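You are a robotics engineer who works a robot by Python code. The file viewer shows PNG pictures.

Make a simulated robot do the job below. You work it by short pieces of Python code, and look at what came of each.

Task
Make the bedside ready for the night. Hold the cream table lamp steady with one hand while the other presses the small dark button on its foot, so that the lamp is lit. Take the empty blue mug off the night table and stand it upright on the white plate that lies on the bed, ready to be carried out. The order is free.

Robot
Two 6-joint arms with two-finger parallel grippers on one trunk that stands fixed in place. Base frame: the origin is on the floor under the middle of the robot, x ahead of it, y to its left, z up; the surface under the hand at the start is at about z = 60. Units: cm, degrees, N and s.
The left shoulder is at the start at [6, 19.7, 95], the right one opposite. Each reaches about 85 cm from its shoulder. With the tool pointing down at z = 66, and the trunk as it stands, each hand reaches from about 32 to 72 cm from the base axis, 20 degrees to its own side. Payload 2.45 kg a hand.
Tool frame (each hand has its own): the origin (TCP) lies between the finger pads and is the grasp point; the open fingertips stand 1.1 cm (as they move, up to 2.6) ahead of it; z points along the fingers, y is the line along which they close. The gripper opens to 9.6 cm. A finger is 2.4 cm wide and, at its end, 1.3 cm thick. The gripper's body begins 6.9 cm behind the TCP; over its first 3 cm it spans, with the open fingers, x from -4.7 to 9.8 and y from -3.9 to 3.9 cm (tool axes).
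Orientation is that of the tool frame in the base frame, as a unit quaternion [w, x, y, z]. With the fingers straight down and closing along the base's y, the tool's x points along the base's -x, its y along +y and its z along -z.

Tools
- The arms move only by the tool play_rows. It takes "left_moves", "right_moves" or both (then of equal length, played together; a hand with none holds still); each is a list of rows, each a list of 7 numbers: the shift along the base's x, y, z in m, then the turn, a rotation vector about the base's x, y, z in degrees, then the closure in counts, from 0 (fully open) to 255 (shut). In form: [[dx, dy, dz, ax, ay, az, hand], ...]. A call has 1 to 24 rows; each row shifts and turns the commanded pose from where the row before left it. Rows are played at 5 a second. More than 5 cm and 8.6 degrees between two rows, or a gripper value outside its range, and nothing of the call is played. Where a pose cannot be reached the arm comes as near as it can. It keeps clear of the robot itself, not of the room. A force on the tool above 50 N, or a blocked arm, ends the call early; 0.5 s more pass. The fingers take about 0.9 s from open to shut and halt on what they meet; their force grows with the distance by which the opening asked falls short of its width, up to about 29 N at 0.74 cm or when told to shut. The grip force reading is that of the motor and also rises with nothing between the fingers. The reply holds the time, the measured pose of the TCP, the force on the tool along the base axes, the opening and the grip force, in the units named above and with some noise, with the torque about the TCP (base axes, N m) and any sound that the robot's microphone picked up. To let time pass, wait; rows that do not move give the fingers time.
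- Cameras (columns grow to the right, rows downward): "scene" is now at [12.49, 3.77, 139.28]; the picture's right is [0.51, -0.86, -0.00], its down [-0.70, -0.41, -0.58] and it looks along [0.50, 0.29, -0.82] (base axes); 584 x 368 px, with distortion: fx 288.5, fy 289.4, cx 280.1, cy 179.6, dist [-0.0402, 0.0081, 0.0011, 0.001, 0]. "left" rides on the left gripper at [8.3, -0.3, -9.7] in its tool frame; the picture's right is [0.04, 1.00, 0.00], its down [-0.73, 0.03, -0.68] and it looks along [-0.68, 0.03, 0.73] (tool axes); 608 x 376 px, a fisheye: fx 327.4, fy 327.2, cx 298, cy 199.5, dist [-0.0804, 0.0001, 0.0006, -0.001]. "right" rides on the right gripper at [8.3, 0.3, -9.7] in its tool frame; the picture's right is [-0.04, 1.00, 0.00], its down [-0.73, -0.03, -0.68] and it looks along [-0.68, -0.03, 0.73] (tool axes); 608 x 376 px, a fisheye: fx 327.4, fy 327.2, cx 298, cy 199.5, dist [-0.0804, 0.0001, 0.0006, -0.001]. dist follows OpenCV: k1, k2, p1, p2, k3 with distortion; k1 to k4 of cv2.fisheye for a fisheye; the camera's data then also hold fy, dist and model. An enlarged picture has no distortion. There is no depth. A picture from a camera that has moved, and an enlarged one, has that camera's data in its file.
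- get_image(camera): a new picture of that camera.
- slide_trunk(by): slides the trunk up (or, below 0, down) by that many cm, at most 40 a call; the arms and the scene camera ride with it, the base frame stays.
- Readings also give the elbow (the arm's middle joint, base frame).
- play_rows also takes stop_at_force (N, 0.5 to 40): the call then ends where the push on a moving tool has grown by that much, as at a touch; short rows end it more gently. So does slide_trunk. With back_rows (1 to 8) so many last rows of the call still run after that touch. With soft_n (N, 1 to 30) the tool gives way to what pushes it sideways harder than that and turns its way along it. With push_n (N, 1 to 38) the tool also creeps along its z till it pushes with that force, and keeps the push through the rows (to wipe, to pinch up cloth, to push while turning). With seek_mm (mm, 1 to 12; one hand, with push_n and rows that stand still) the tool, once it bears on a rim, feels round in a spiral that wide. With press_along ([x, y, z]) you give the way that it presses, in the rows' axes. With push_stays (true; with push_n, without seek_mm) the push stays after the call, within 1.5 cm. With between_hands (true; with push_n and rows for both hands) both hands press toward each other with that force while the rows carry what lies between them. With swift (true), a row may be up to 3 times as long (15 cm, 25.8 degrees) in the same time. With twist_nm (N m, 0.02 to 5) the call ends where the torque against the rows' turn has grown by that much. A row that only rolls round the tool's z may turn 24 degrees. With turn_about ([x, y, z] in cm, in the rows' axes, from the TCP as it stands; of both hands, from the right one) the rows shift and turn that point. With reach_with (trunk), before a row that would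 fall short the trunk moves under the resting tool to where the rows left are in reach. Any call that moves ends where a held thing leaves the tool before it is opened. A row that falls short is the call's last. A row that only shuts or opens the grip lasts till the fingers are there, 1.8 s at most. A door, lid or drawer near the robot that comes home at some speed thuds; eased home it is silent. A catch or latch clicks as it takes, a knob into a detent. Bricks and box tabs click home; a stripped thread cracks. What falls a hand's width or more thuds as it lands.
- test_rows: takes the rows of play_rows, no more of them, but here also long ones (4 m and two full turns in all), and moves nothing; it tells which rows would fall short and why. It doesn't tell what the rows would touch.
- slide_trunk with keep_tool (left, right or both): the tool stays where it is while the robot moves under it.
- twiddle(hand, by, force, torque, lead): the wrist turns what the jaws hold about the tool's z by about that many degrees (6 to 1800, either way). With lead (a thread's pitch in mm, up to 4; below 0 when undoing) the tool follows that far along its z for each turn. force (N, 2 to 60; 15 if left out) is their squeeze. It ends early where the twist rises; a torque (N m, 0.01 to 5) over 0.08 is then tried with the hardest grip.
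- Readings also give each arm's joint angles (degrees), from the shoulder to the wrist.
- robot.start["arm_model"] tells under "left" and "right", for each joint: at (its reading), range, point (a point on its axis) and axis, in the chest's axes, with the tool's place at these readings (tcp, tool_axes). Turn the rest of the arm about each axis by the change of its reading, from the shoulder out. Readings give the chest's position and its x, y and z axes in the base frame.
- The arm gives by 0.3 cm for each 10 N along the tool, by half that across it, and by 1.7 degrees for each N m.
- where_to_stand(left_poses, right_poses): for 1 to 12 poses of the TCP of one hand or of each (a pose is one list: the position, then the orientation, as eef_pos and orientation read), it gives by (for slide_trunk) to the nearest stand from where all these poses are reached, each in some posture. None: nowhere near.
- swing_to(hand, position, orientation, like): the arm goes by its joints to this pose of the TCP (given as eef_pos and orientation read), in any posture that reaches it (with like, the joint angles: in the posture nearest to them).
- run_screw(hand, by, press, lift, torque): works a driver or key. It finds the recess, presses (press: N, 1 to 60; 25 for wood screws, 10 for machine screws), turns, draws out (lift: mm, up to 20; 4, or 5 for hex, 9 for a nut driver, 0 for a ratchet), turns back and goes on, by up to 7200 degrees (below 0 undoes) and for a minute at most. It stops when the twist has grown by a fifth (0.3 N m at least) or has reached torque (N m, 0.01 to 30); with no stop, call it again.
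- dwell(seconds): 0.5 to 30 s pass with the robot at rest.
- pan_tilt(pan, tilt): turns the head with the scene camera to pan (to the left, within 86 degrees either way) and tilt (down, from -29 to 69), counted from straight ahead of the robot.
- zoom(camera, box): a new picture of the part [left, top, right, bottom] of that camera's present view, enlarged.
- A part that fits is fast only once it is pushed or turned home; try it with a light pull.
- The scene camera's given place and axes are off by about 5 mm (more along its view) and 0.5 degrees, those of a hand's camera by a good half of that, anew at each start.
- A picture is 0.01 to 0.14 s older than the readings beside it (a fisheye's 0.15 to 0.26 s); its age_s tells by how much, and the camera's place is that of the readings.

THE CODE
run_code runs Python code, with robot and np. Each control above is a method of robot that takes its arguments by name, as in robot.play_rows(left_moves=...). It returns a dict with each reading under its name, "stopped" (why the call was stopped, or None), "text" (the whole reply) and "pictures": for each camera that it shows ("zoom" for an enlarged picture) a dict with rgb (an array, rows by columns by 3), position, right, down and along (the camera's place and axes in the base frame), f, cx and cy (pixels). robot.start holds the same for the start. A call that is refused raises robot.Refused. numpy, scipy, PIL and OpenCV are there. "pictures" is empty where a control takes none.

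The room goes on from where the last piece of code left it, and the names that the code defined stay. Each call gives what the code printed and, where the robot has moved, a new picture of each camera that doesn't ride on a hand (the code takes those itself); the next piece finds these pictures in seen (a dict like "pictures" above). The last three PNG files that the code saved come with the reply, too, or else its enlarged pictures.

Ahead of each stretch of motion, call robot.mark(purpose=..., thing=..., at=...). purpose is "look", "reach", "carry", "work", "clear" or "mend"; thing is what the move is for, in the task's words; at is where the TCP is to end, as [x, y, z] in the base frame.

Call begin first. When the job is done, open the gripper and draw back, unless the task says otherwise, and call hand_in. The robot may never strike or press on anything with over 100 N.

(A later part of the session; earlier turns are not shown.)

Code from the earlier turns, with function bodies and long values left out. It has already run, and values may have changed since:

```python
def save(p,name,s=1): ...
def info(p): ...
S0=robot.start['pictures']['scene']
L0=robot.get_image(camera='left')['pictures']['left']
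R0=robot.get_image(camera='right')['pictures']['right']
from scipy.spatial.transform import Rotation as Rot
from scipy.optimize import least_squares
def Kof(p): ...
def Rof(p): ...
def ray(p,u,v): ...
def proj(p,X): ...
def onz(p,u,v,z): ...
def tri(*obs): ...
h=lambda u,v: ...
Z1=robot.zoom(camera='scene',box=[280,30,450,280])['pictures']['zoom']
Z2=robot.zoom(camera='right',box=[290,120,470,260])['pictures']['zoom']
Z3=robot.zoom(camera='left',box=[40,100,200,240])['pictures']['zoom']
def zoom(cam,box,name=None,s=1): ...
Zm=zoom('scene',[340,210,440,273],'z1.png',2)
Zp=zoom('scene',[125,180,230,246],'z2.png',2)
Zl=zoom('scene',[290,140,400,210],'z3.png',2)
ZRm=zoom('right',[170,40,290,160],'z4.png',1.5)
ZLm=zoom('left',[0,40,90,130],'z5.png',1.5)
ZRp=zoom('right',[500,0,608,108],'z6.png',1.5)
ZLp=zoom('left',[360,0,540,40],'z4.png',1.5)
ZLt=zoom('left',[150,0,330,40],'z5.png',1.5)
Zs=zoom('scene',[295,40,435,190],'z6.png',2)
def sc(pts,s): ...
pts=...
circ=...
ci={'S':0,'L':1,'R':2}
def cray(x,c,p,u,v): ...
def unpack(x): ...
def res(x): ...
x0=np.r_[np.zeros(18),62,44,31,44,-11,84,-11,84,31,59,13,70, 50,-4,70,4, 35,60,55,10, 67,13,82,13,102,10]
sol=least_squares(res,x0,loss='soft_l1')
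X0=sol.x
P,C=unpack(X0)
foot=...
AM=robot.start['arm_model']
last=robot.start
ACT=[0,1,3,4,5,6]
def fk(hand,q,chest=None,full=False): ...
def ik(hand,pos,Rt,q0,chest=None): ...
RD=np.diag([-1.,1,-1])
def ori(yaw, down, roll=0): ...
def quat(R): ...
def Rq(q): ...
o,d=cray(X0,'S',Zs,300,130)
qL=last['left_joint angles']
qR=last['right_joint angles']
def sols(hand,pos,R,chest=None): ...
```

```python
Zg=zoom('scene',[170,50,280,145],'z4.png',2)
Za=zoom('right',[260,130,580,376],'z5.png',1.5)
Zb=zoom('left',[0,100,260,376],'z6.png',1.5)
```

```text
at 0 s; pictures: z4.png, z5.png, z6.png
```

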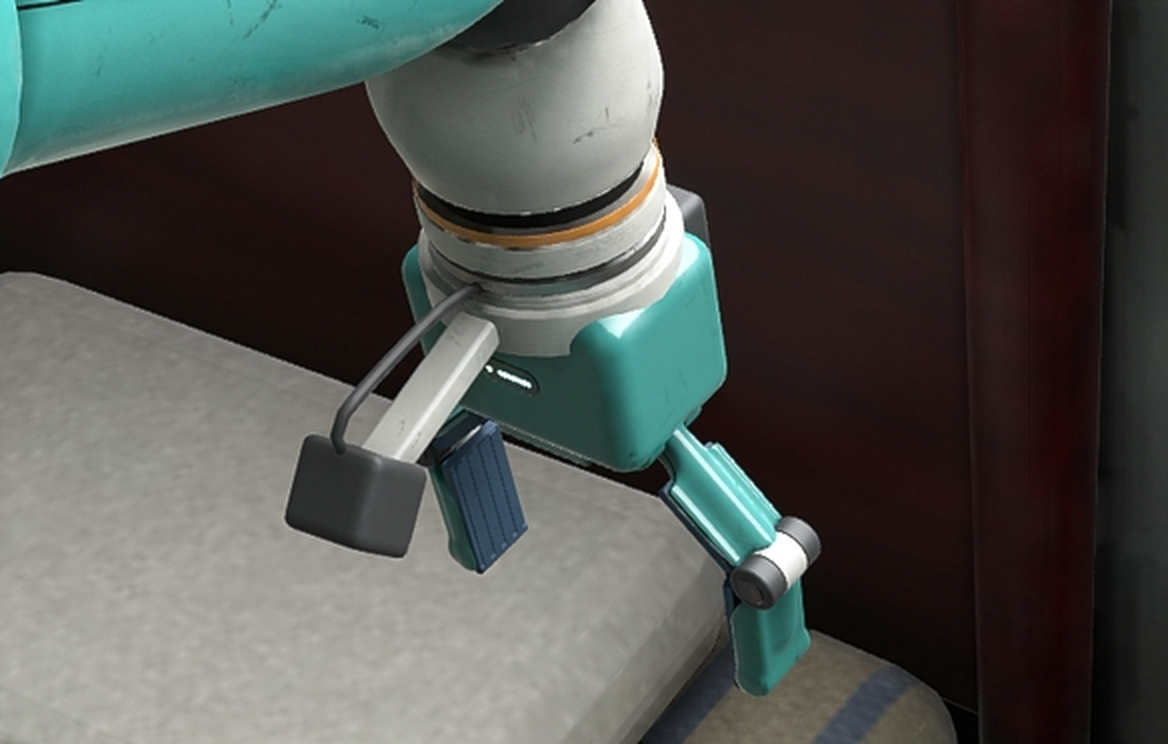

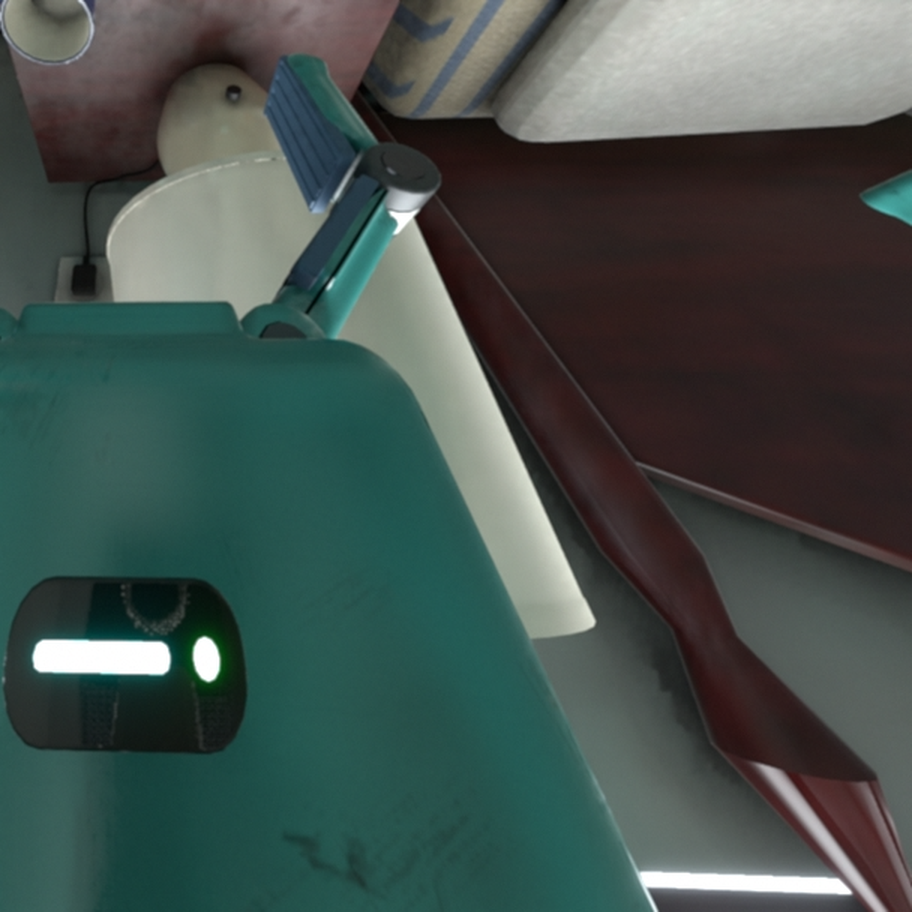

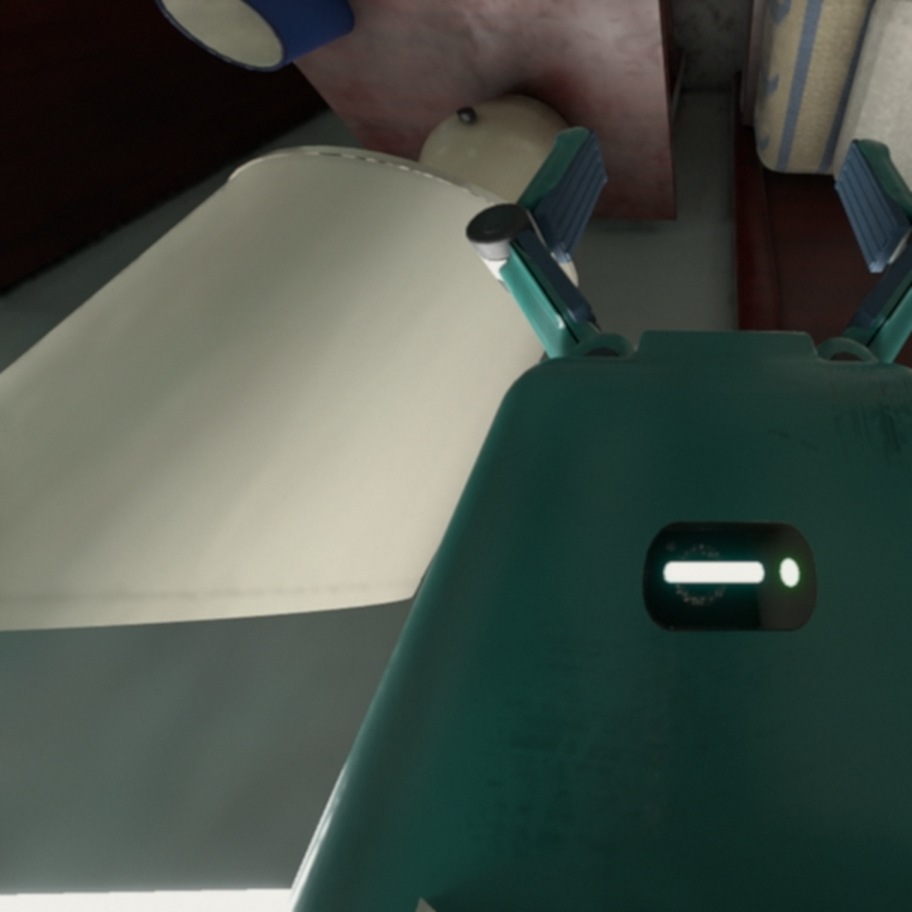

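```python
LA=np.array([67.57,13.13]);ZT=60.7;MUG=np.array([51.74,-4.58]);BTN=np.array([59.11,13.16,69.92])
def boxpts(x,y,z,n=5):
    return np.array(np.meshgrid(np.linspace(*x,n),np.linspace(*y,n),np.linspace(*z,n))).reshape(3,-1).T
def grip_pts(w):
    adv=1.5*np.sqrt(max(0,1-(w/9.7)**2))
    P=[boxpts((-3.2,3.2),(-3.9,3.9),(-13,-6.9)),boxpts((-4.7,-3),(-2.2,2.2),(-13.5,-7.5))]
    for s in(-1,1):
        P.append(boxpts((-1.2,1.2),(s*w/2,s*(w/2+1.3)),(-3.1+adv,1.1+adv),4))
        P.append(boxpts((-1.8,1.8),(s*(w/2+.5),s*(w/2+2.6)),(-4+adv,-2+adv),3))
    c=boxpts((-1.6,1.6),(-1.7,1.7),(-2.6,0),3);P.append(c@np.array([[.73,0,.68],[0,1,0],[-.68,0,.73]])+[8.3,0,-9.7])
    a=np.linspace(0,6.28,16)
    for z in(-14,-17,-20,-23):P.append(np.c_[4.3*np.cos(a),4.3*np.sin(a),z+0*a])
    return np.vstack(P)
PROF=np.array([(5.5,60.7),(6.3,63),(7.5,69.5),(6.9,72),(6.2,74),(4.5,77),(2,79.5),(2,86)])
def segd(rz,poly):
    d=np.full(len(rz),1e9)
    for a,b in zip(poly[:-1],poly[1:]):
        t=np.clip((rz-a)@(b-a)/((b-a)@(b-a)),0,1);d=np.minimum(d,np.linalg.norm(rz-a-t[:,None]*(b-a),axis=1))
    return d
def clear(hand,q,w):
    p,R,J=fk(hand,q,full=True);X=grip_pts(w)@R.T+p;rad=np.zeros(len(X))
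    A=np.vstack([np.linspace(J[3],J[4],5),np.linspace(J[4],J[5],8)]);X=np.vstack([X,A]);rad=np.r_[rad,np.linspace(6.5,4.8,13)]
    rz=np.c_[np.linalg.norm(X[:,:2]-LA,axis=1),X[:,2]]
    sh=segd(rz,np.array([(12.93,82.4),(10,102.3)]))-rad
    ft=segd(rz,PROF)-rad
    mg=segd(np.c_[np.linalg.norm(X[:,:2]-MUG,axis=1),X[:,2]],np.array([(4.15,60.7),(4.15,69.3),(0,69.3)]))-rad
    return np.array([sh.min(),ft.min(),mg.min(),(X[:,2]-rad-ZT).min()])
RLh=ori(-50,0);pLpre=np.r_[LA,77]-17*RLh[:,2]
qLpre,e=ik('left',pLpre,RLh,[30,66,0,86,-80,-70,15]);print(pLpre,qLpre,e)
for t in np.linspace(0,1,11):
    q=np.array(qL)*(1-t)+qLpre*t;print(fk('left',q)[0],clear('left',q,9.6))
RRh=ori(12,25);pRpre=BTN-2.6*RRh[:,2]-np.array([7,0,0])+[0,0,1.5]
qRpre,e=ik('right',pRpre,RRh,[-33,74,0,104,28,-60,-23]);print(pRpre,qRpre,e)
for t in np.linspace(0,1,11):
    q=np.array(qR)*(1-t)+qRpre*t;print(fk('right',q)[0],clear('right',q,9.6))
```

```text
[56.64 26.15 77.  ] [ 37.69  57.39   0.    95.9  -93.37 -74.59  14.52] 1.0184093222720518e-14
[48.76 39.4  90.84] [13.83 24.33 39.37 28.82]
[52.67 42.73 87.53] [13.63 23.93 40.34 24.65]
[56.4  45.11 84.85] [13.69 23.16 41.09 21.3 ]
[59.83 46.23 82.62] [13.45 22.05 41.61 18.61]
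[62.73 45.91 80.68] [12.61 20.54 41.23 16.44]
[64.84 44.2  78.97] [11.24 18.31 39.65 14.68]
[65.86 41.27 77.52] [ 9.52 15.5  37.01 13.37]
[65.57 37.49 76.45] [ 7.8  12.   33.44 10.89]
[63.88 33.34 75.92] [ 6.71  9.02 29.63  8.19]
[60.83 29.37 76.08] [ 6.05  8.17 25.68  6.19]
[56.64 26.15 77.  ] [ 5.45 10.22 22.63  5.06]
[49.81 12.67 72.52] [-42.31  72.32   0.   115.19  38.07 -68.31 -17.  ] 3.527694472000222e-14
[43.69  2.63 90.33] [10.15 21.2  19.91 28.31]
[43.84  7.8  87.25] [ 8.73 20.09 16.48 24.23]
[44.04 12.36 84.68] [ 7.96 17.73 15.28 20.81]
[44.46 16.1  82.49] [ 7.16 15.3  15.83 17.99]
[45.17 18.85 80.55] [ 6.75 13.59 15.91 15.62]
[46.14 20.49 78.73] [ 6.48 12.06 15.93 13.62]
[47.28 20.97 76.99] [ 6.26 10.49 15.21 11.93]
[48.39 20.29 75.37] [ 6.26  8.89 13.82 10.59]
[49.3  18.54 73.97] [ 6.83  7.7  11.74  9.74]
[49.82 15.91 72.96] [7.99 7.61 9.12 7.94]
[49.81 12.67 72.52] [9.31 8.95 6.21 6.08]
at 0 s; pictures: none, as the robot has not moved
```

```python
def cur(hand): return np.array(last[hand+'_eef_pos'],float),Rq(last[hand+'_orientation'])
def ease(n,a=.25):
    t=(np.arange(n)+.5)/n;v=np.minimum(1,np.minimum(t,1-t)/a);v=np.sin(v*np.pi/2);return np.cumsum(v)/v.sum()
def torows(p0,R0_,poses,g):
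    rows=[];g=np.broadcast_to(g,len(poses))
    for (p,R),gi in zip(poses,g):
        rows.append([*map(float,(p-p0)/100),*map(float,np.degrees(Rot.from_matrix(R@R0_.T).as_rotvec())),int(round(gi))]);p0,R0_=p,R
    return rows
def wristline(hand,p1,R1,q1,n,bulge=np.zeros(3)):
    q0=np.array(last[hand+'_joint angles'],float);p0,_=cur(hand);q=q0.copy();poses=[];qs=[]
    for s in ease(n):
        q[4:]=q0[4:]*(1-s)+q1[4:]*s;p=p0*(1-s)+p1*s+np.array(bulge)*4*s*(1-s)
        def f(x):
            qq=q.copy();qq[[0,1,3]]=x;return fk(hand,qq)[0]-p
        q[[0,1,3]]=least_squares(f,q[[0,1,3]]).x;poses.append((p,fk(hand,q)[1]));qs.append(q.copy())
    poses[-1]=(p1,R1);return poses,qs
def show(r):
    global last
    last=r;print('stopped',r['stopped'],'t',r['clock'])
    for hd in('left','right'):
        print(hd,r[hd+'_eef_pos'],r[hd+'_orientation'],'F',r[hd+'_ft_force'],'T',r[hd+'_ft_torque'],'w',r[hd+'_width'],r[hd+'_grasp_force'],r[hd+'_joint angles'])
    print([l for l in r['text'].split('\n') if not l.startswith(('left_','right_','chest axes','clock','head'))])
n=22
PL,QL=wristline('left',pLpre,RLh,qLpre,n);PR,QR=wristline('right',pRpre,RRh,qRpre,n)
rowsL=torows(*cur('left'),PL,0);rowsR=torows(*cur('right'),PR,np.minimum(255,np.arange(1,n+1)*20))
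for i in range(n):
    XL=grip_pts(9.6)@PL[i][1].T+PL[i][0];XR=grip_pts(9.6 if i<12 else 0)@PR[i][1].T+PR[i][0]
    print(QL[i],clear('left',QL[i],9.6).min().round(1),np.linalg.norm(rowsL[i][3:6]).round(1),'|',QR[i],clear('right',QR[i],5).min().round(1),np.linalg.norm(rowsR[i][3:6]).round(1),np.linalg.norm(XL[:,None]-XR,axis=2).min().round(1))
print(robot.test_rows(left_moves=rowsL,right_moves=rowsR)['text'])
```

```text
[ 15.95  23.17   0.    86.04 -21.47  65.98  -8.42] 13.7 0.8 | [-35.12  36.43   0.    95.29 -17.95  60.97  45.7 ] 10.0 0.9 21.9
[ 15.27  22.3    0.    88.68 -23.14  62.72  -7.88] 13.3 2.6 | [-34.3   35.94   0.    96.66 -16.65  57.97  44.24] 9.9 2.5 21.5
[ 14.37  21.02   0.    92.7  -25.77  57.57  -7.04] 12.9 4.1 | [-33.05  35.29   0.    98.83 -14.6   53.23  41.95] 9.7 3.7 20.7
[ 13.53  19.57   0.    97.6  -29.16  50.96  -5.97] 12.3 5.2 | [-31.56  34.69   0.   101.6  -11.97  47.15  39.  ] 9.6 4.5 19.7
[ 13.03  18.21   0.   102.76 -33.01  43.42  -4.74] 11.8 5.7 | [-30.04  34.3    0.   104.71  -8.96  40.22  35.63] 9.5 4.8 18.6
[ 13.05  17.17   0.   107.6  -37.03  35.56  -3.45] 11.2 5.8 | [-28.74  34.26   0.   107.86  -5.83  32.99  32.13] 8.9 4.6 17.5
[ 13.62  16.54   0.   111.82 -41.05  27.7   -2.17] 10.7 5.6 | [-27.75  34.57   0.   110.85  -2.69  25.76  28.62] 8.3 4.2 16.6
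[ 14.7   16.37   0.   115.39 -45.07  19.84  -0.89] 9.9 5.4 | [-27.12  35.23   0.   113.65   0.44  18.53  25.12] 7.7 3.9 15.6
[ 16.25  16.67   0.   118.28 -49.09  11.98   0.39] 9.1 5.3 | [-26.87  36.25   0.   116.21   3.57  11.3   21.61] 7.1 3.7 14.5
[ 18.19  17.49   0.   120.47 -53.11   4.12   1.68] 8.4 5.3 | [-27.    37.62   0.   118.47   6.7    4.08  18.1 ] 6.6 3.6 13.4
[ 20.43  18.85   0.   121.95 -57.13  -3.74   2.96] 7.7 5.4 | [-27.51  39.35   0.   120.39   9.84  -3.15  14.6 ] 6.3 3.7 12.3
[ 22.89  20.78   0.   122.7  -61.15 -11.6    4.24] 7.0 5.5 | [-28.38  41.43   0.   121.94  12.97 -10.38  11.09] 6.1 3.9 11.3
[ 25.46  23.29   0.   122.7  -65.17 -19.46   5.52] 6.5 5.8 | [-29.57  43.88   0.   123.08  16.1  -17.61   7.59] 6.0 4.2 14.1
[ 28.03  26.4    0.   121.93 -69.19 -27.32   6.81] 6.0 6.1 | [-31.04  46.71   0.   123.77  19.24 -24.84   4.08] 6.2 4.6 13.1
[ 30.5   30.13   0.   120.32 -73.21 -35.18   8.09] 5.6 6.4 | [-32.74  49.92   0.   123.96  22.37 -32.07   0.57] 6.5 5.0 12.2
[ 32.76  34.47   0.   117.81 -77.23 -43.04   9.37] 5.3 6.8 | [-34.6   53.52   0.   123.62  25.5  -39.3   -2.93] 6.8 5.5 11.4
[ 34.7   39.41   0.   114.28 -81.25 -50.9   10.65] 5.1 7.2 | [-36.56  57.54   0.   122.68  28.63 -46.52  -6.44] 7.3 6.0 10.3
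[ 36.17  44.68   0.   109.82 -85.11 -58.44  11.88] 5.0 7.3 | [-38.46  61.8    0.   121.13  31.64 -53.46  -9.8 ] 7.9 6.2 9.2
[ 37.09  49.67   0.   104.91 -88.49 -65.06  12.96] 5.1 6.6 | [-40.1   65.87   0.   119.18  34.28 -59.54 -12.75] 8.0 5.8 8.2
[ 37.52  53.77   0.   100.36 -91.12 -70.2   13.8 ] 5.2 5.3 | [-41.32  69.26   0.   117.22  36.33 -64.27 -15.05] 7.3 4.7 7.5
[ 37.67  56.46   0.    97.09 -92.79 -73.47  14.34] 5.3 3.5 | [-42.06  71.53   0.   115.74  37.63 -67.28 -16.5 ] 6.4 3.1 7.1
[ 37.69  57.39   0.    95.9  -93.37 -74.59  14.52] 5.1 1.2 | [-42.31  72.32   0.   115.19  38.07 -68.31 -17.  ] 6.1 1.1 6.9
right hand would fall short: row 17, 18, 19, 20, 21 (row 17: the arm would meet the robot's body; short by 0.3 cm and 1.0 degrees; no clear posture reaches the last pose from here; it does with the tool turned by [4.0, 23.0, 19.0] degrees about the base axes; with reach_with the robot looks for a place from which the rows are in reach)
at 0 s; pictures: scene
```

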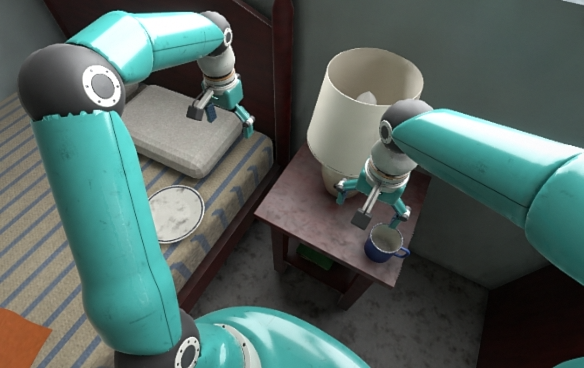

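```python
for yaw in (0,10,15,20,25,30):
    R=ori(yaw,25);pp=BTN-2.6*R[:,2];pre=pp-7*np.array([np.cos(np.radians(yaw)),np.sin(np.radians(yaw)),0])+[0,0,1.5]
    a=robot.where_to_stand(right_poses=[[*map(float,pp),*quat(R)]]);b=robot.where_to_stand(right_poses=[[*map(float,pre),*quat(R)]])
    q1,_=ik('right',pre,R,[-33,74,0,104,28,-60,-23]);q2,_=ik('right',pp,R,q1)
    P_,Q_=wristline('right',pre,R,q1,n)
    print(yaw,q1,q2,a.get('by'),b.get('by'),a['text'][:100],robot.test_rows(right_moves=torows(*cur('right'),P_,255))['text'][:150])
```

```text
0 [-48.08  75.24   0.   107.36  56.27 -68.   -19.6 ] [-40.14  78.86   0.    94.8   51.57 -62.54 -27.36] None None by: None right hand would fall short: row 16, 17, 18, 19, 20, 21 (row 16: the arm would meet the robot's body; short by 0.3 cm and 2.0 degrees; no clear postur
10 [-41.81  72.06   0.   116.01  39.33 -69.31 -16.51] [-35.62  75.94   0.   101.34  36.28 -60.97 -24.03] -40.0 None by: -40.0 right hand would fall short: row 18, 19, 20, 21 (row 18: the arm would meet the robot's body; short by 1.1 cm and 6.0 degrees; no clear posture reache
15 [-37.93  70.61   0.   119.25  30.65 -69.84 -16.44] [-33.01  74.66   0.   103.73  28.53 -60.04 -23.02] -20.0 -30.0 by: -20.0 right hand would fall short: row 19, 20, 21 (row 19: the arm would meet the robot's body; short by 0.9 cm and 5.0 degrees; the last pose is in reach w
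20 [-33.65  69.19   0.   121.7   21.91 -69.79 -17.21] [-30.25  73.48   0.   105.52  20.72 -58.82 -22.3 ] 0.0 -20.0 by: 0.0 right hand would fall short: row 21 (row 21: the arm would meet the robot's body; short by 0.4 cm and 3.0 degrees; the last pose is in reach with the 
25 [-29.11  67.77   0.   123.32  13.13 -68.85 -18.51] [-27.39  72.4    0.   106.68  12.87 -57.18 -21.71] 0.0 0.0 by: 0.0 every row is in reach
30 [-24.5   66.34   0.   124.07   4.37 -66.82 -19.91] [-24.51  71.42   0.   107.22   4.91 -55.08 -21.  ] 0.0 0.0 by: 0.0 every row is in reach
at 0 s; pictures: scene
```

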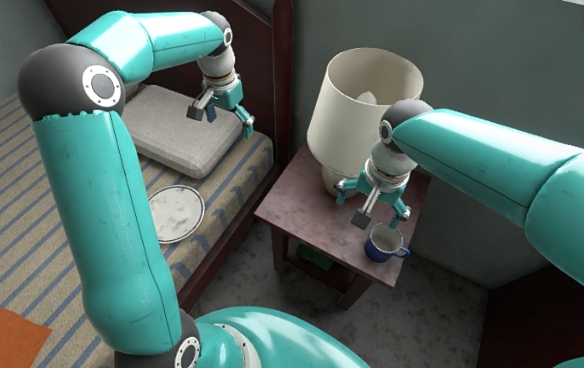

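```python
RRh=ori(28,25);pRb=BTN-RRh@np.array([-.8,-.8,2.6]);pRpre=pRb+np.array([-6,-2,1.])
qRpre,e=ik('right',pRpre,RRh,[-33,74,0,104,28,-60,-23])
PR,QR=wristline('right',pRpre,RRh,qRpre,n)
rowsR=torows(*cur('right'),PR,np.minimum(255,np.arange(1,n+1)*20))
print(pRpre,qRpre,np.min([clear('right',q,5) for q in QR],axis=0))
t=robot.test_rows(left_moves=rowsL,right_moves=rowsR)['text'];print(t)
if t.startswith('every row'):
    robot.mark(purpose='reach',thing='cream table lamp',at=[*map(float,pLpre)])
    show(robot.play_rows(left_moves=rowsL,right_moves=rowsR))
    L1=robot.get_image(camera='left')['pictures']['left']; R1=robot.get_image(camera='right')['pictures']['right']
    save(L1,'l.png',2);save(R1,'r.png',2)
```

```text
[50.36 10.6  71.29] [-28.94  70.09   0.   121.36  10.18 -68.34 -18.73] [6.91 6.63 5.39 4.85]
every row is in reach
stopped None t 5.4
left [56.58, 26.14, 76.95] [0.641, 0.298, 0.641, -0.299] F [0.3, -0.3, 0.0] T [-0.04, 0.0, 0.04] w 9.64 0.1 [37.7, 56.9, 0.0, 96.7, -93.3, -74.6, 14.2]
right [50.32, 10.71, 71.28] [0.521, -0.205, 0.818, 0.132] F [-0.4, 0.5, -0.1] T [0.0, 0.06, -0.01] w 0.02 23.2 [-29.0, 69.6, 0.0, 121.9, 9.9, -68.3, -18.6]
["left joints allow a turn about the tool's z of: [180.0, -150.0]", "right joints allow a turn about the tool's z of: [190.0, -150.0]", 'trunk travel left (down, up): [-42.5, 16.5]', 'chest position: [-0.03, -0.04, 94.78]']
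at 5 s; pictures: scene, l.png, r.png
```

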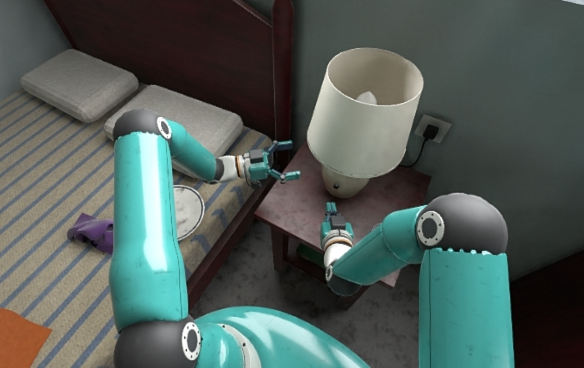

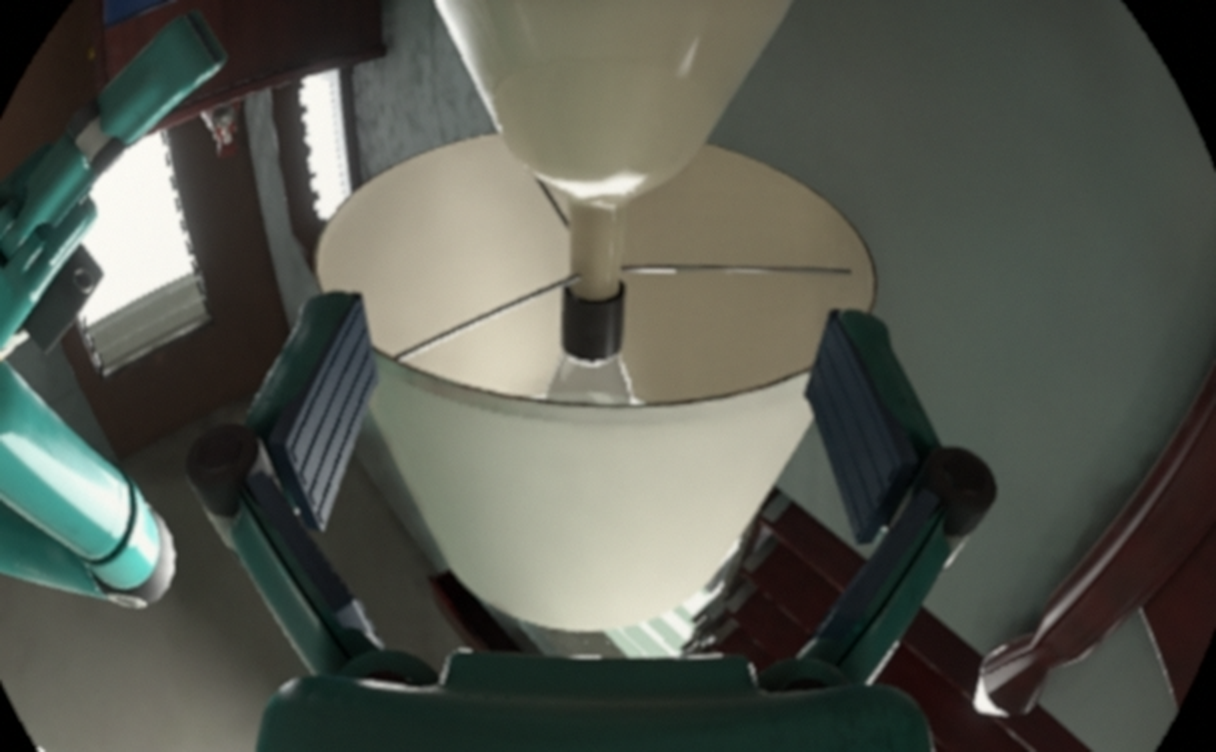

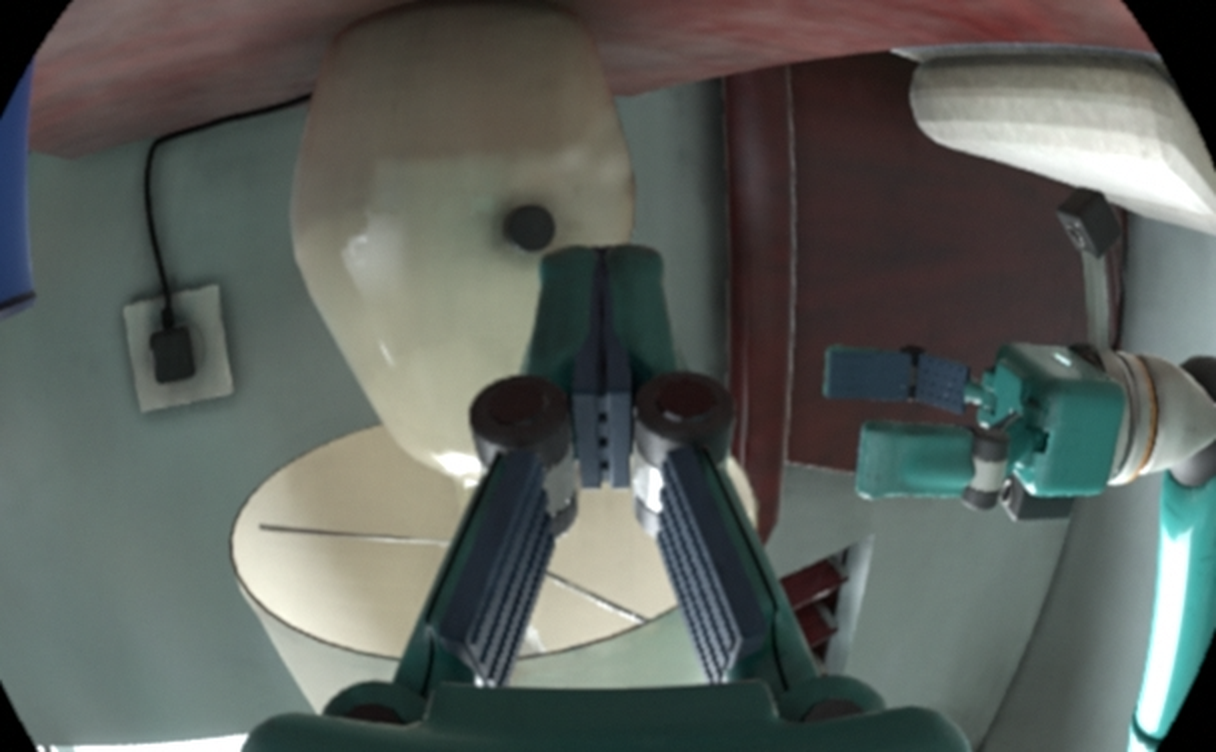

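```python
A1=last
ZLn=zoom('left',[215,20,385,215],'z4.png',1.5)
ZRb=zoom('right',[235,80,345,190],'z5.png',1.5)
ZSb=zoom('scene',[290,165,380,235],'z6.png',2)
```

```text
at 5 s; pictures: z4.png, z5.png, z6.png
```

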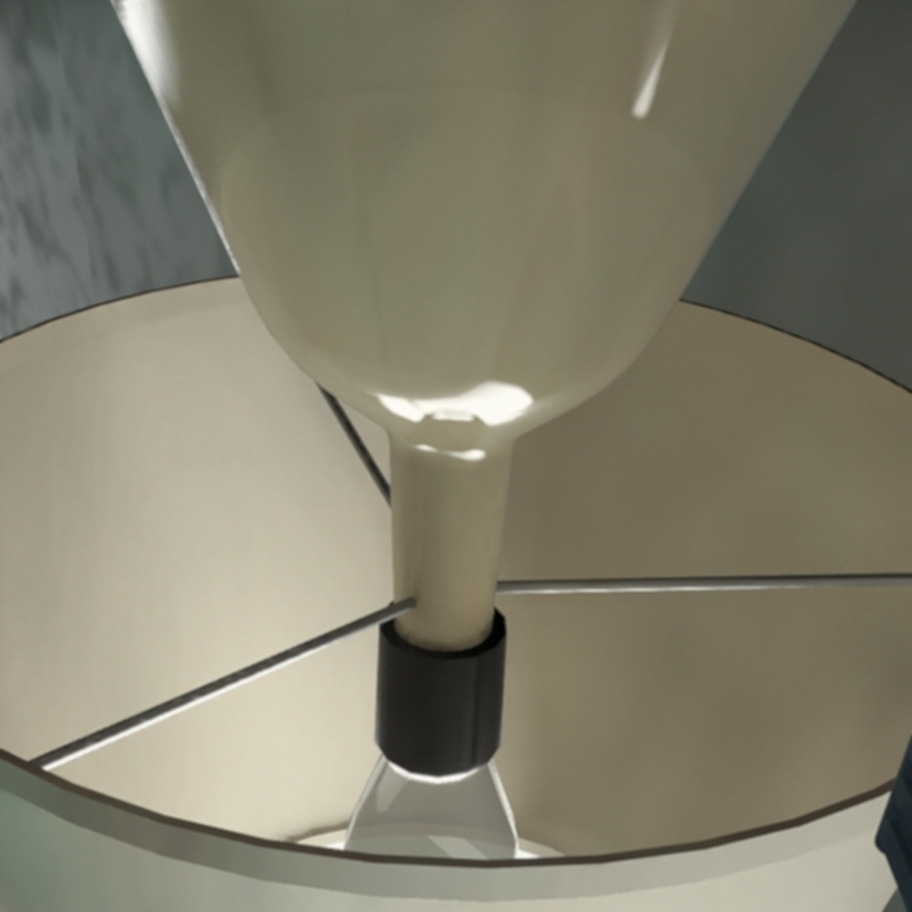

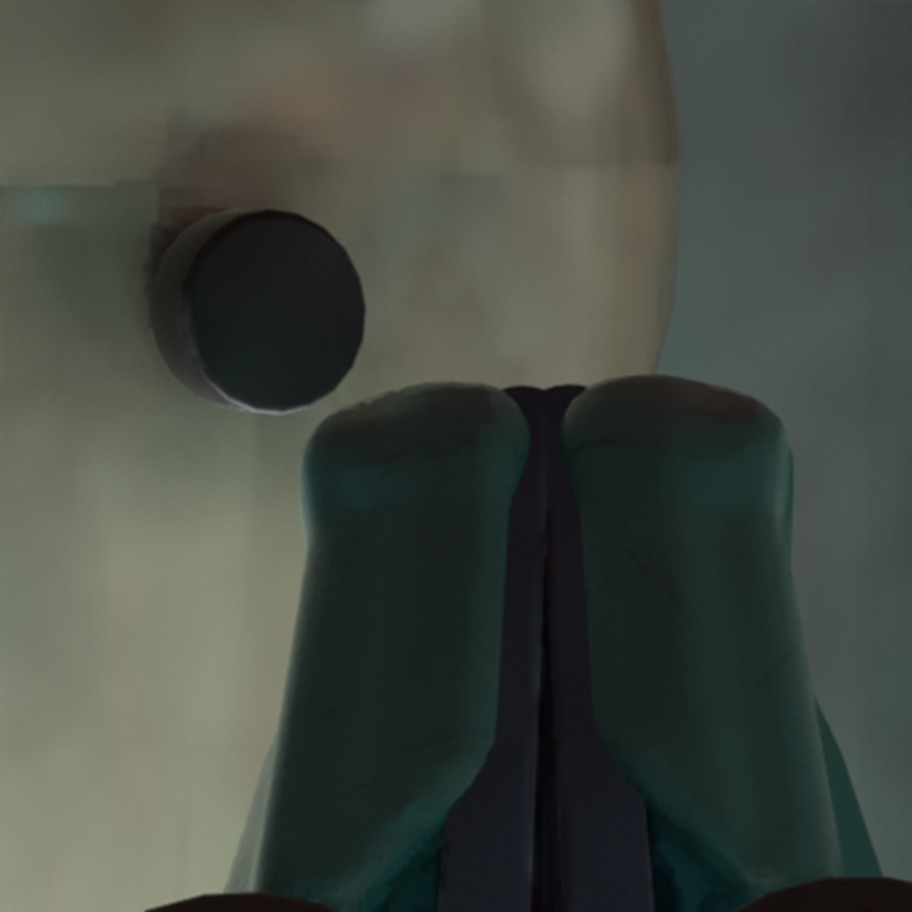

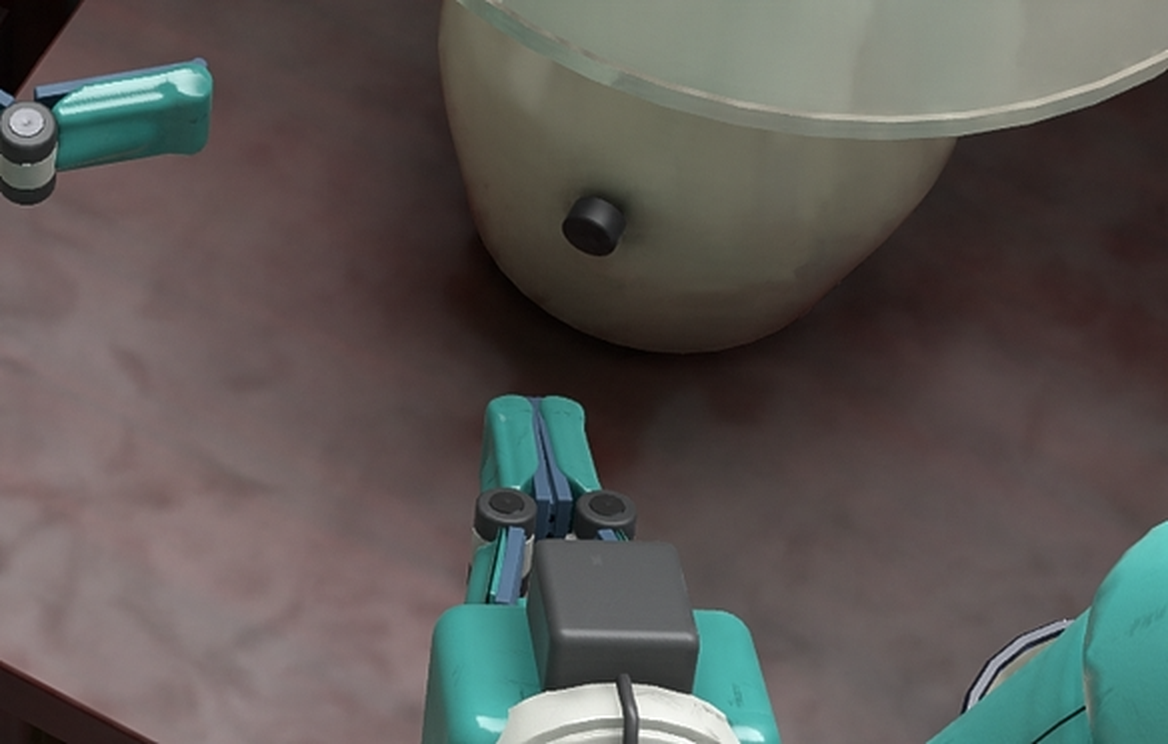

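```python
ZLb=zoom('left',[70,0,260,60],'z1.png',1.5)
ZRg=zoom('right',[400,80,608,290],'z2.png',1.5)
ZRs=zoom('right',[105,170,270,345],'z3.png',1.5)
```

```text
at 5 s; pictures: z1.png, z2.png, z3.png
```

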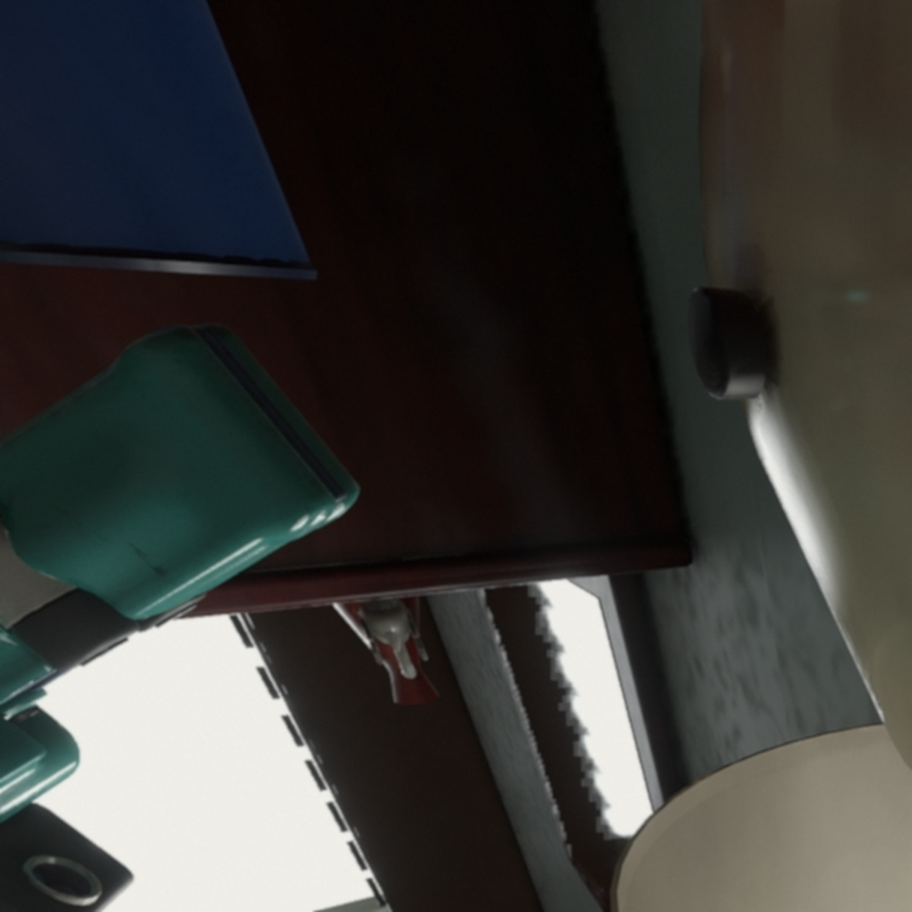

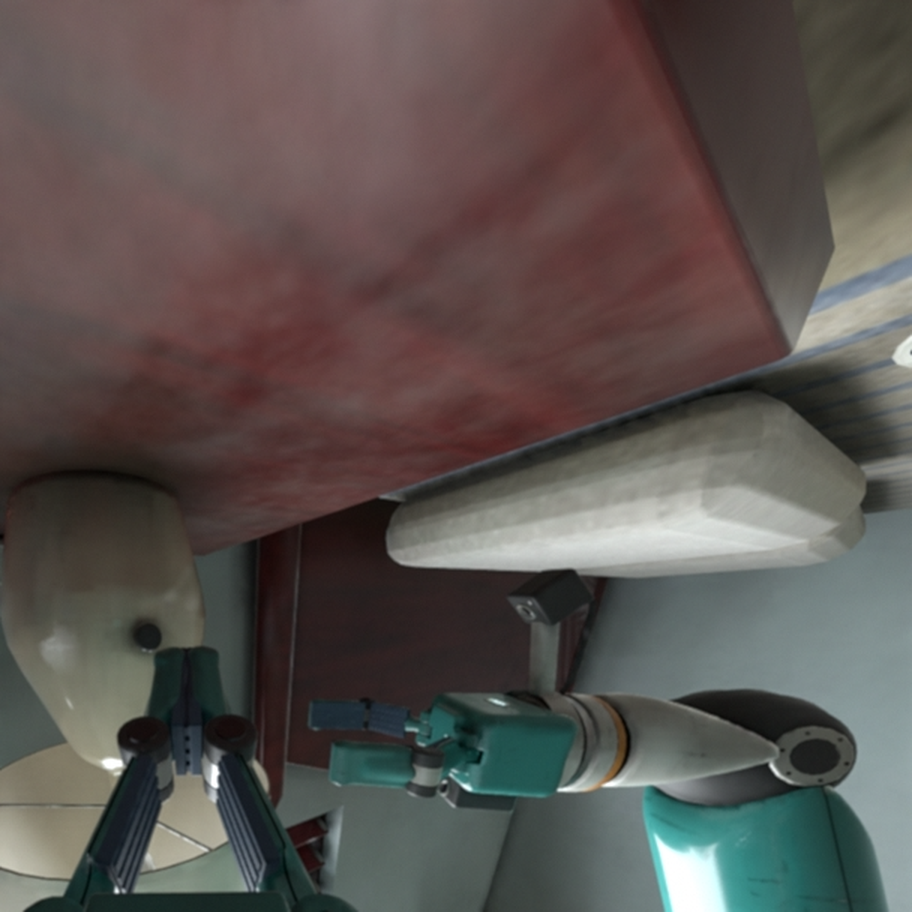

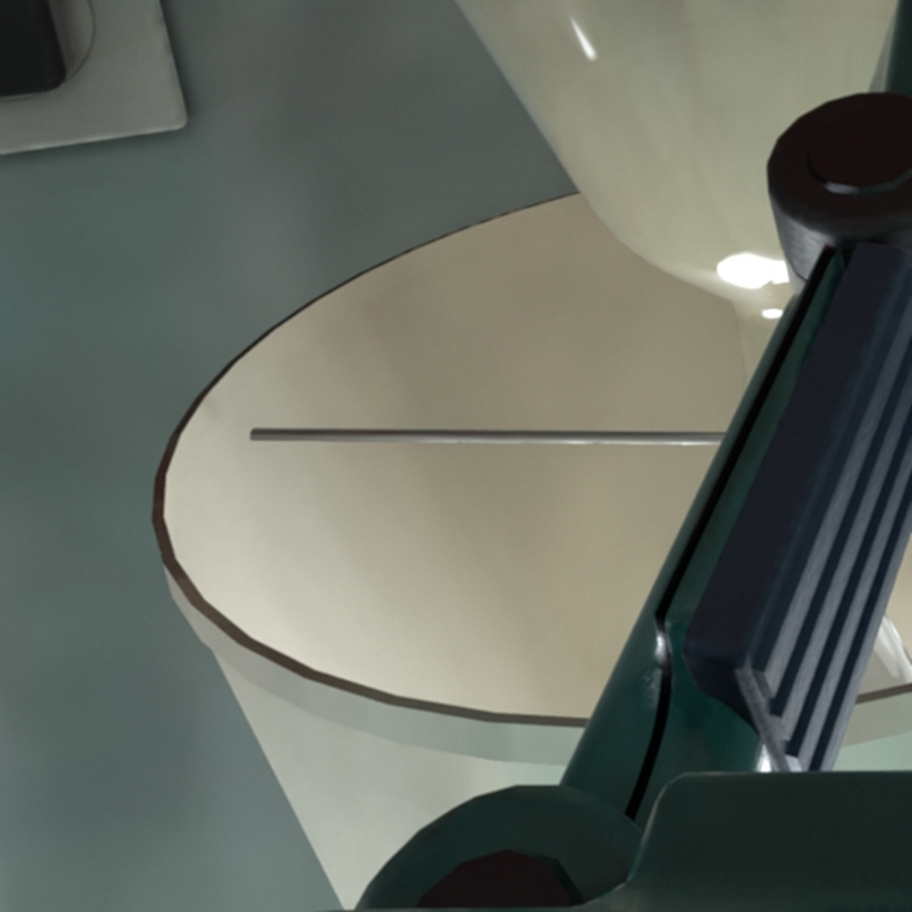

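```python
def cray(x,c,p,u,v):
    o,d=ray(p,u,v);k=ci[c]*6;Rc=Rof(p)
    return o+Rc@x[k:k+3],Rot.from_rotvec(Rc@np.radians(x[k+3:k+6])).apply(d)
pts['btn']=pts['btn'][:2]+[('R',ZRb,sc([(277,311)],1.5)),('L',ZLb,sc([(707,342)],1.5)),('S',ZSb,sc([(589,234)],2))]
pts['FL']=pts['FL'][:3]+[('R',ZRg,sc([(789,356)],1.5))]
pts['BL']=pts['BL'][:1]+[('R',ZRg,sc([(200,556)],1.5))]
pts['BR']=pts['BR'][:2]+[('R',R1,sc([(72,158)],2))]
circ['bot']=circ['bot'][:3]+[('L',ZLn,sc([(0,341),(100,302),(230,275),(690,300),(800,335),(905,388),(5,757),(100,800),(200,833),(320,855),(440,866),(580,862),(720,840),(880,790)],1.5)),
('L',L1,sc([(316,262),(876,285)],2)),
('R',ZRs,sc([(570,193),(440,236),(320,295),(220,372),(170,440),(152,515),(165,570),(230,637),(310,677),(400,705),(500,721),(580,726)],1.5))]
sol=least_squares(res,np.r_[np.zeros(18),X0[18:]],loss='soft_l1');X1=sol.x
print(X1[:18].reshape(3,6));P,C=unpack(X1);print(P);print(C);print(np.sqrt(np.mean(sol.fun**2)))
LA=C['bot'][:2].copy();BTN=P['btn'].copy()
def rz(c,p,u,v):
    o,d=cray(X1,c,p,u,v);t=(LA-o[:2])@d[:2]/(d[:2]@d[:2]);X=o+t*d
    n=np.array([-d[1],d[0]]);return (X[:2]-LA)@n/np.linalg.norm(n),X[2]
for u,v in sc([(112,0),(170,125),(238,272),(270,332),(315,383),(360,412),(388,432),(391,470),(393,590),(380,625),(857,0),(770,150),(682,298),(640,355),(590,395),(545,423),(517,437),(510,470),(497,587),(505,620)],1.5): print((round(u*1.5),round(v*1.5)),np.array(rz('L',ZLn,u,v)))
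print()
for u,v in sc([(457,0),(578,190),(620,240),(680,280),(733,302),(740,330),(746,380),(725,437)],1.5): print(np.array(rz('R',ZRs,u,v)))
print()
for u,v in sc([(335,40),(312,97),(298,160),(291,215),(296,260),(325,325)],2): print(np.array(rz('R',R1,u,v)))
# left gripper outline in its tool frame
pl,Rl=cur('left')
def intool(c,p,u,v,y,pl=pl,Rl=Rl):
    o,d=cray(X1,c,p,u,v);o=Rl.T@(o-pl);d=Rl.T@d;return o+d*(y-o[1])/d[1]
for nm,u,v,y in [('box front',457,807,-2),('box back',513,809,-2),('body top f',485,793,-3.8),('body top b',556,797,-3.8),('flange',590,792,-1.2),('cam low front',506,597,1.3),('cam near',541,603,-1.3),('cam up',545,626,-1.3),('cam back',592,595,-1.3),('cam low',572,569,-1.3),('tip',331,765,-5.5)]:
    print(nm,intool('R',ZRg,u/1.5,v/1.5,y))
```

```text
[[-0.06  0.11 -0.41 -0.56 -0.27  0.51]
 [ 0.12 -0.09 -0.21  0.08 -0.03 -0.31]
 [ 0.06  0.12  0.99 -0.17 -0.   -0.44]]
{'FL': array([44.05, 32.44, 60.14]), 'FR': array([ 44.24, -11.99,  60.14]), 'BR': array([ 85.33, -11.8 ,  60.14]), 'BL': array([85.72, 32.02, 60.14]), 'btn': array([59.29, 13.22, 69.42])}
{'mug': array([51.92, -4.6 , 68.99,  4.02]), 'plate': array([32.96, 58.97, 54.16, 10.32]), 'bot': array([67.8 , 13.22, 82.03, 12.91]), 'top': array([ 67.8 ,  13.22, 102.1 ,  10.01])}
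0.6110277517541265
(112, 0) [-6.23 73.26]
(170, 125) [-5.46 75.2 ]
(238, 272) [-4.4  77.83]
(270, 332) [-3.83 79.04]
(315, 383) [-2.94 80.15]
(360, 412) [-1.99 80.82]
(388, 432) [-1.38 81.27]
(391, 470) [-1.3  82.16]
(393, 590) [-1.21 85.24]
(380, 625) [-1.51 86.22]
(857, 0) [ 6.53 72.63]
(770, 150) [ 5.6  75.04]
(682, 298) [ 4.47 77.86]
(640, 355) [ 3.82 79.1 ]
(590, 395) [ 2.9 80.1]
(545, 423) [ 2.01 80.84]
(517, 437) [ 1.44 81.22]
(510, 470) [ 1.35 82.01]
(497, 587) [ 1.27 85.  ]
(505, 620) [ 1.53 85.89]

[-6.1  73.47]
[-4.35 77.9 ]
[-3.63 79.23]
[-2.45 80.45]
[-1.33 81.21]
[-1.24 81.94]
[-1.23 83.26]
[-1.86 84.66]

[-5.52 60.28]
[-6.48 62.95]
[-7.12 65.72]
[-7.52 68.05]
[-7.43 69.99]
[-6.42 72.98]
box front [-4.27 -2.   -8.13]
box back [ -4.09  -2.   -11.29]
body top f [-2.2 -3.8 -8.4]
body top b [ -2.14  -3.8  -11.94]
flange [ -2.88  -1.2  -15.61]
cam low front [ 9.15  1.3  -9.8 ]
cam near [  8.7   -1.3  -10.14]
cam up [  7.43  -1.3  -10.64]
cam back [  9.02  -1.3  -12.38]
cam low [ 10.4   -1.3  -11.13]
tip [-0.21 -5.5   0.85]
at 5 s; pictures: none, as the robot has not moved
```

```python
PROF=np.array([(5.5,60.2),(6.48,62.95),(7.12,65.7),(7.52,68.05),(7.43,70),(6.4,73),(5.53,75.1),(4.43,77.85),(3.83,79.07),(2.9,80.1),(2,80.83),(1.35,81.25),(1.27,85)]);ZT=60.2;MUG=C['mug'][:2].copy()
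def grip_pts(w):
    adv=1.5*np.sqrt(max(0,1-(w/9.62)**2))
    P=[boxpts((-2.6,2.6),(-3.9,3.9),(-13,-6.9),7),boxpts((-4.7,-2.6),(-2.2,2.2),(-12,-7.7),7)]
    for s in(-1,1):
        P.append(boxpts((-1.2,1.2),(s*w/2,s*(w/2+1.3)),(-3.1+adv,1.1+adv),6))
        P.append(boxpts((-1.8,1.8),(s*(w/2+.5),s*(w/2+2.3)),(-4+adv,-2.4+adv),3))
    c=boxpts((-1.6,1.6),(-1.6,1.6),(-2.4,0),5);P.append(c@np.array([[.73,0,.68],[0,1,0],[-.68,0,.73]])+[8.3,0,-9.7-.5])
    a=np.linspace(0,6.28,16)
    for z,r in((-14,3.3),(-17,3.5),(-20,4),(-23,4.3)):P.append(np.c_[r*np.cos(a),r*np.sin(a),z+0*a])
    return np.vstack(P)
def line(hand,p1,R1,n,start=None):
    p0,R0_=cur(hand) if start is None else start;rv=Rot.from_matrix(R1@R0_.T).as_rotvec()
    return [(p0+(p1-p0)*s,Rot.from_rotvec(rv*s).as_matrix()@R0_) for s in ease(n)]
RLg=ori(-50,-13);hd=np.array([np.cos(np.radians(-50)),np.sin(np.radians(-50)),0])
pLg=np.r_[LA,78.85]-1.3*hd;pLa=pLg-4.5*RLg[:,2]
PL=line('left',pLa,RLg,9);PL2=line('left',pLg,RLg,6,(pLa,RLg))
q=last['left_joint angles']
for p,R in PL+PL2:
    q,e=ik('left',p,R,q);print(p,q,clear('left',q,9.62))
rows=torows(*cur('left'),PL+PL2,0);t=robot.test_rows(left_moves=rows)['text'];print(t)
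if t.startswith('every row'):
    robot.mark(purpose='reach',thing='cream table lamp',at=[*map(float,pLg)])
    show(robot.play_rows(left_moves=rows[:9]))
    L2=robot.get_image(camera='left')['pictures']['left'];save(L2,'l.png',2)
    ZL2=zoom('left',[140,20,460,300],'z1.png',1.5)
    ZR2=zoom('right',[180,100,480,340],'z2.png',1.5)
```

```text
[56.93 25.74 76.99] [ 37.18  57.96   0.    95.62 -92.61 -74.94  14.24] [ 5.3  10.11 22.39  5.57]
[57.81 24.74 77.09] [ 35.74  59.35   0.    94.46 -90.9  -75.77  13.92] [ 4.53  8.93 21.51  5.39]
[58.83 23.59 77.21] [ 34.08  61.     0.    92.95 -88.95 -76.74  13.66] [ 3.96  7.61 20.55  5.2 ]
[59.85 22.43 77.33] [ 32.42  62.71   0.    91.26 -87.03 -77.71  13.53] [ 3.76  6.33 19.66  5.02]
[60.87 21.28 77.45] [ 30.76  64.47   0.    89.37 -85.15 -78.67  13.52] [ 3.71  5.08 18.84  4.85]
[61.89 20.12 77.57] [ 29.1   66.29   0.    87.26 -83.3  -79.62  13.64] [ 3.43  3.88 18.11  4.69]
[62.91 18.97 77.69] [ 27.46  68.18   0.    84.94 -81.47 -80.53  13.9 ] [ 3.42  2.76 17.47  4.54]
[63.8  17.97 77.8 ] [ 26.04  69.87   0.    82.73 -79.91 -81.28  14.25] [ 2.46  1.87 16.99  4.42]
[64.14 17.57 77.84] [ 25.49  70.56   0.    81.8  -79.3  -81.56  14.42] [ 2.16  1.56 16.83  4.38]
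[64.43 17.24 77.94] [ 24.98  70.7    0.    81.45 -78.88 -81.29  14.58] [ 1.84  1.33 16.72  4.48]
[64.99 16.56 78.14] [ 23.97  70.99   0.    80.71 -78.04 -80.74  14.93] [ 1.41  0.93 16.38  4.68]
[65.55 15.89 78.34] [ 22.97  71.31   0.    79.91 -77.22 -80.16  15.3 ] [ 1.37  0.62 16.07  4.88]
[66.12 15.22 78.55] [ 21.97  71.65   0.    79.05 -76.42 -79.58  15.71] [ 1.34  0.42 15.8   5.09]
[66.68 14.55 78.75] [ 20.99  72.01   0.    78.13 -75.65 -78.97  16.14] [ 1.33  0.36 15.56  5.29]
[66.96 14.21 78.85] [ 20.51  72.2    0.    77.65 -75.27 -78.66  16.36] [ 1.35  0.37 15.46  5.39]
every row is in reach
stopped None t 7.7
left [64.26, 17.45, 77.84] [0.709, 0.264, 0.564, -0.333] F [-0.9, 0.2, 0.0] T [0.0, -0.04, 0.01] w 9.64 0.1 [25.3, 70.2, 0.0, 82.1, -79.4, -81.6, 14.5]
right [50.35, 10.7, 71.27] [0.521, -0.205, 0.818, 0.132] F [-0.4, -0.1, 0.0] T [0.0, 0.03, -0.03] w 0.02 24.1 [-29.0, 69.6, 0.0, 121.9, 9.9, -68.3, -18.6]
["left joints allow a turn about the tool's z of: [180.0, -150.0]", 'trunk travel left (down, up): [-42.5, 16.5]', 'chest position: [0.0, -0.03, 94.77]']
at 8 s; pictures: scene, l.png, z1.png, z2.png
```

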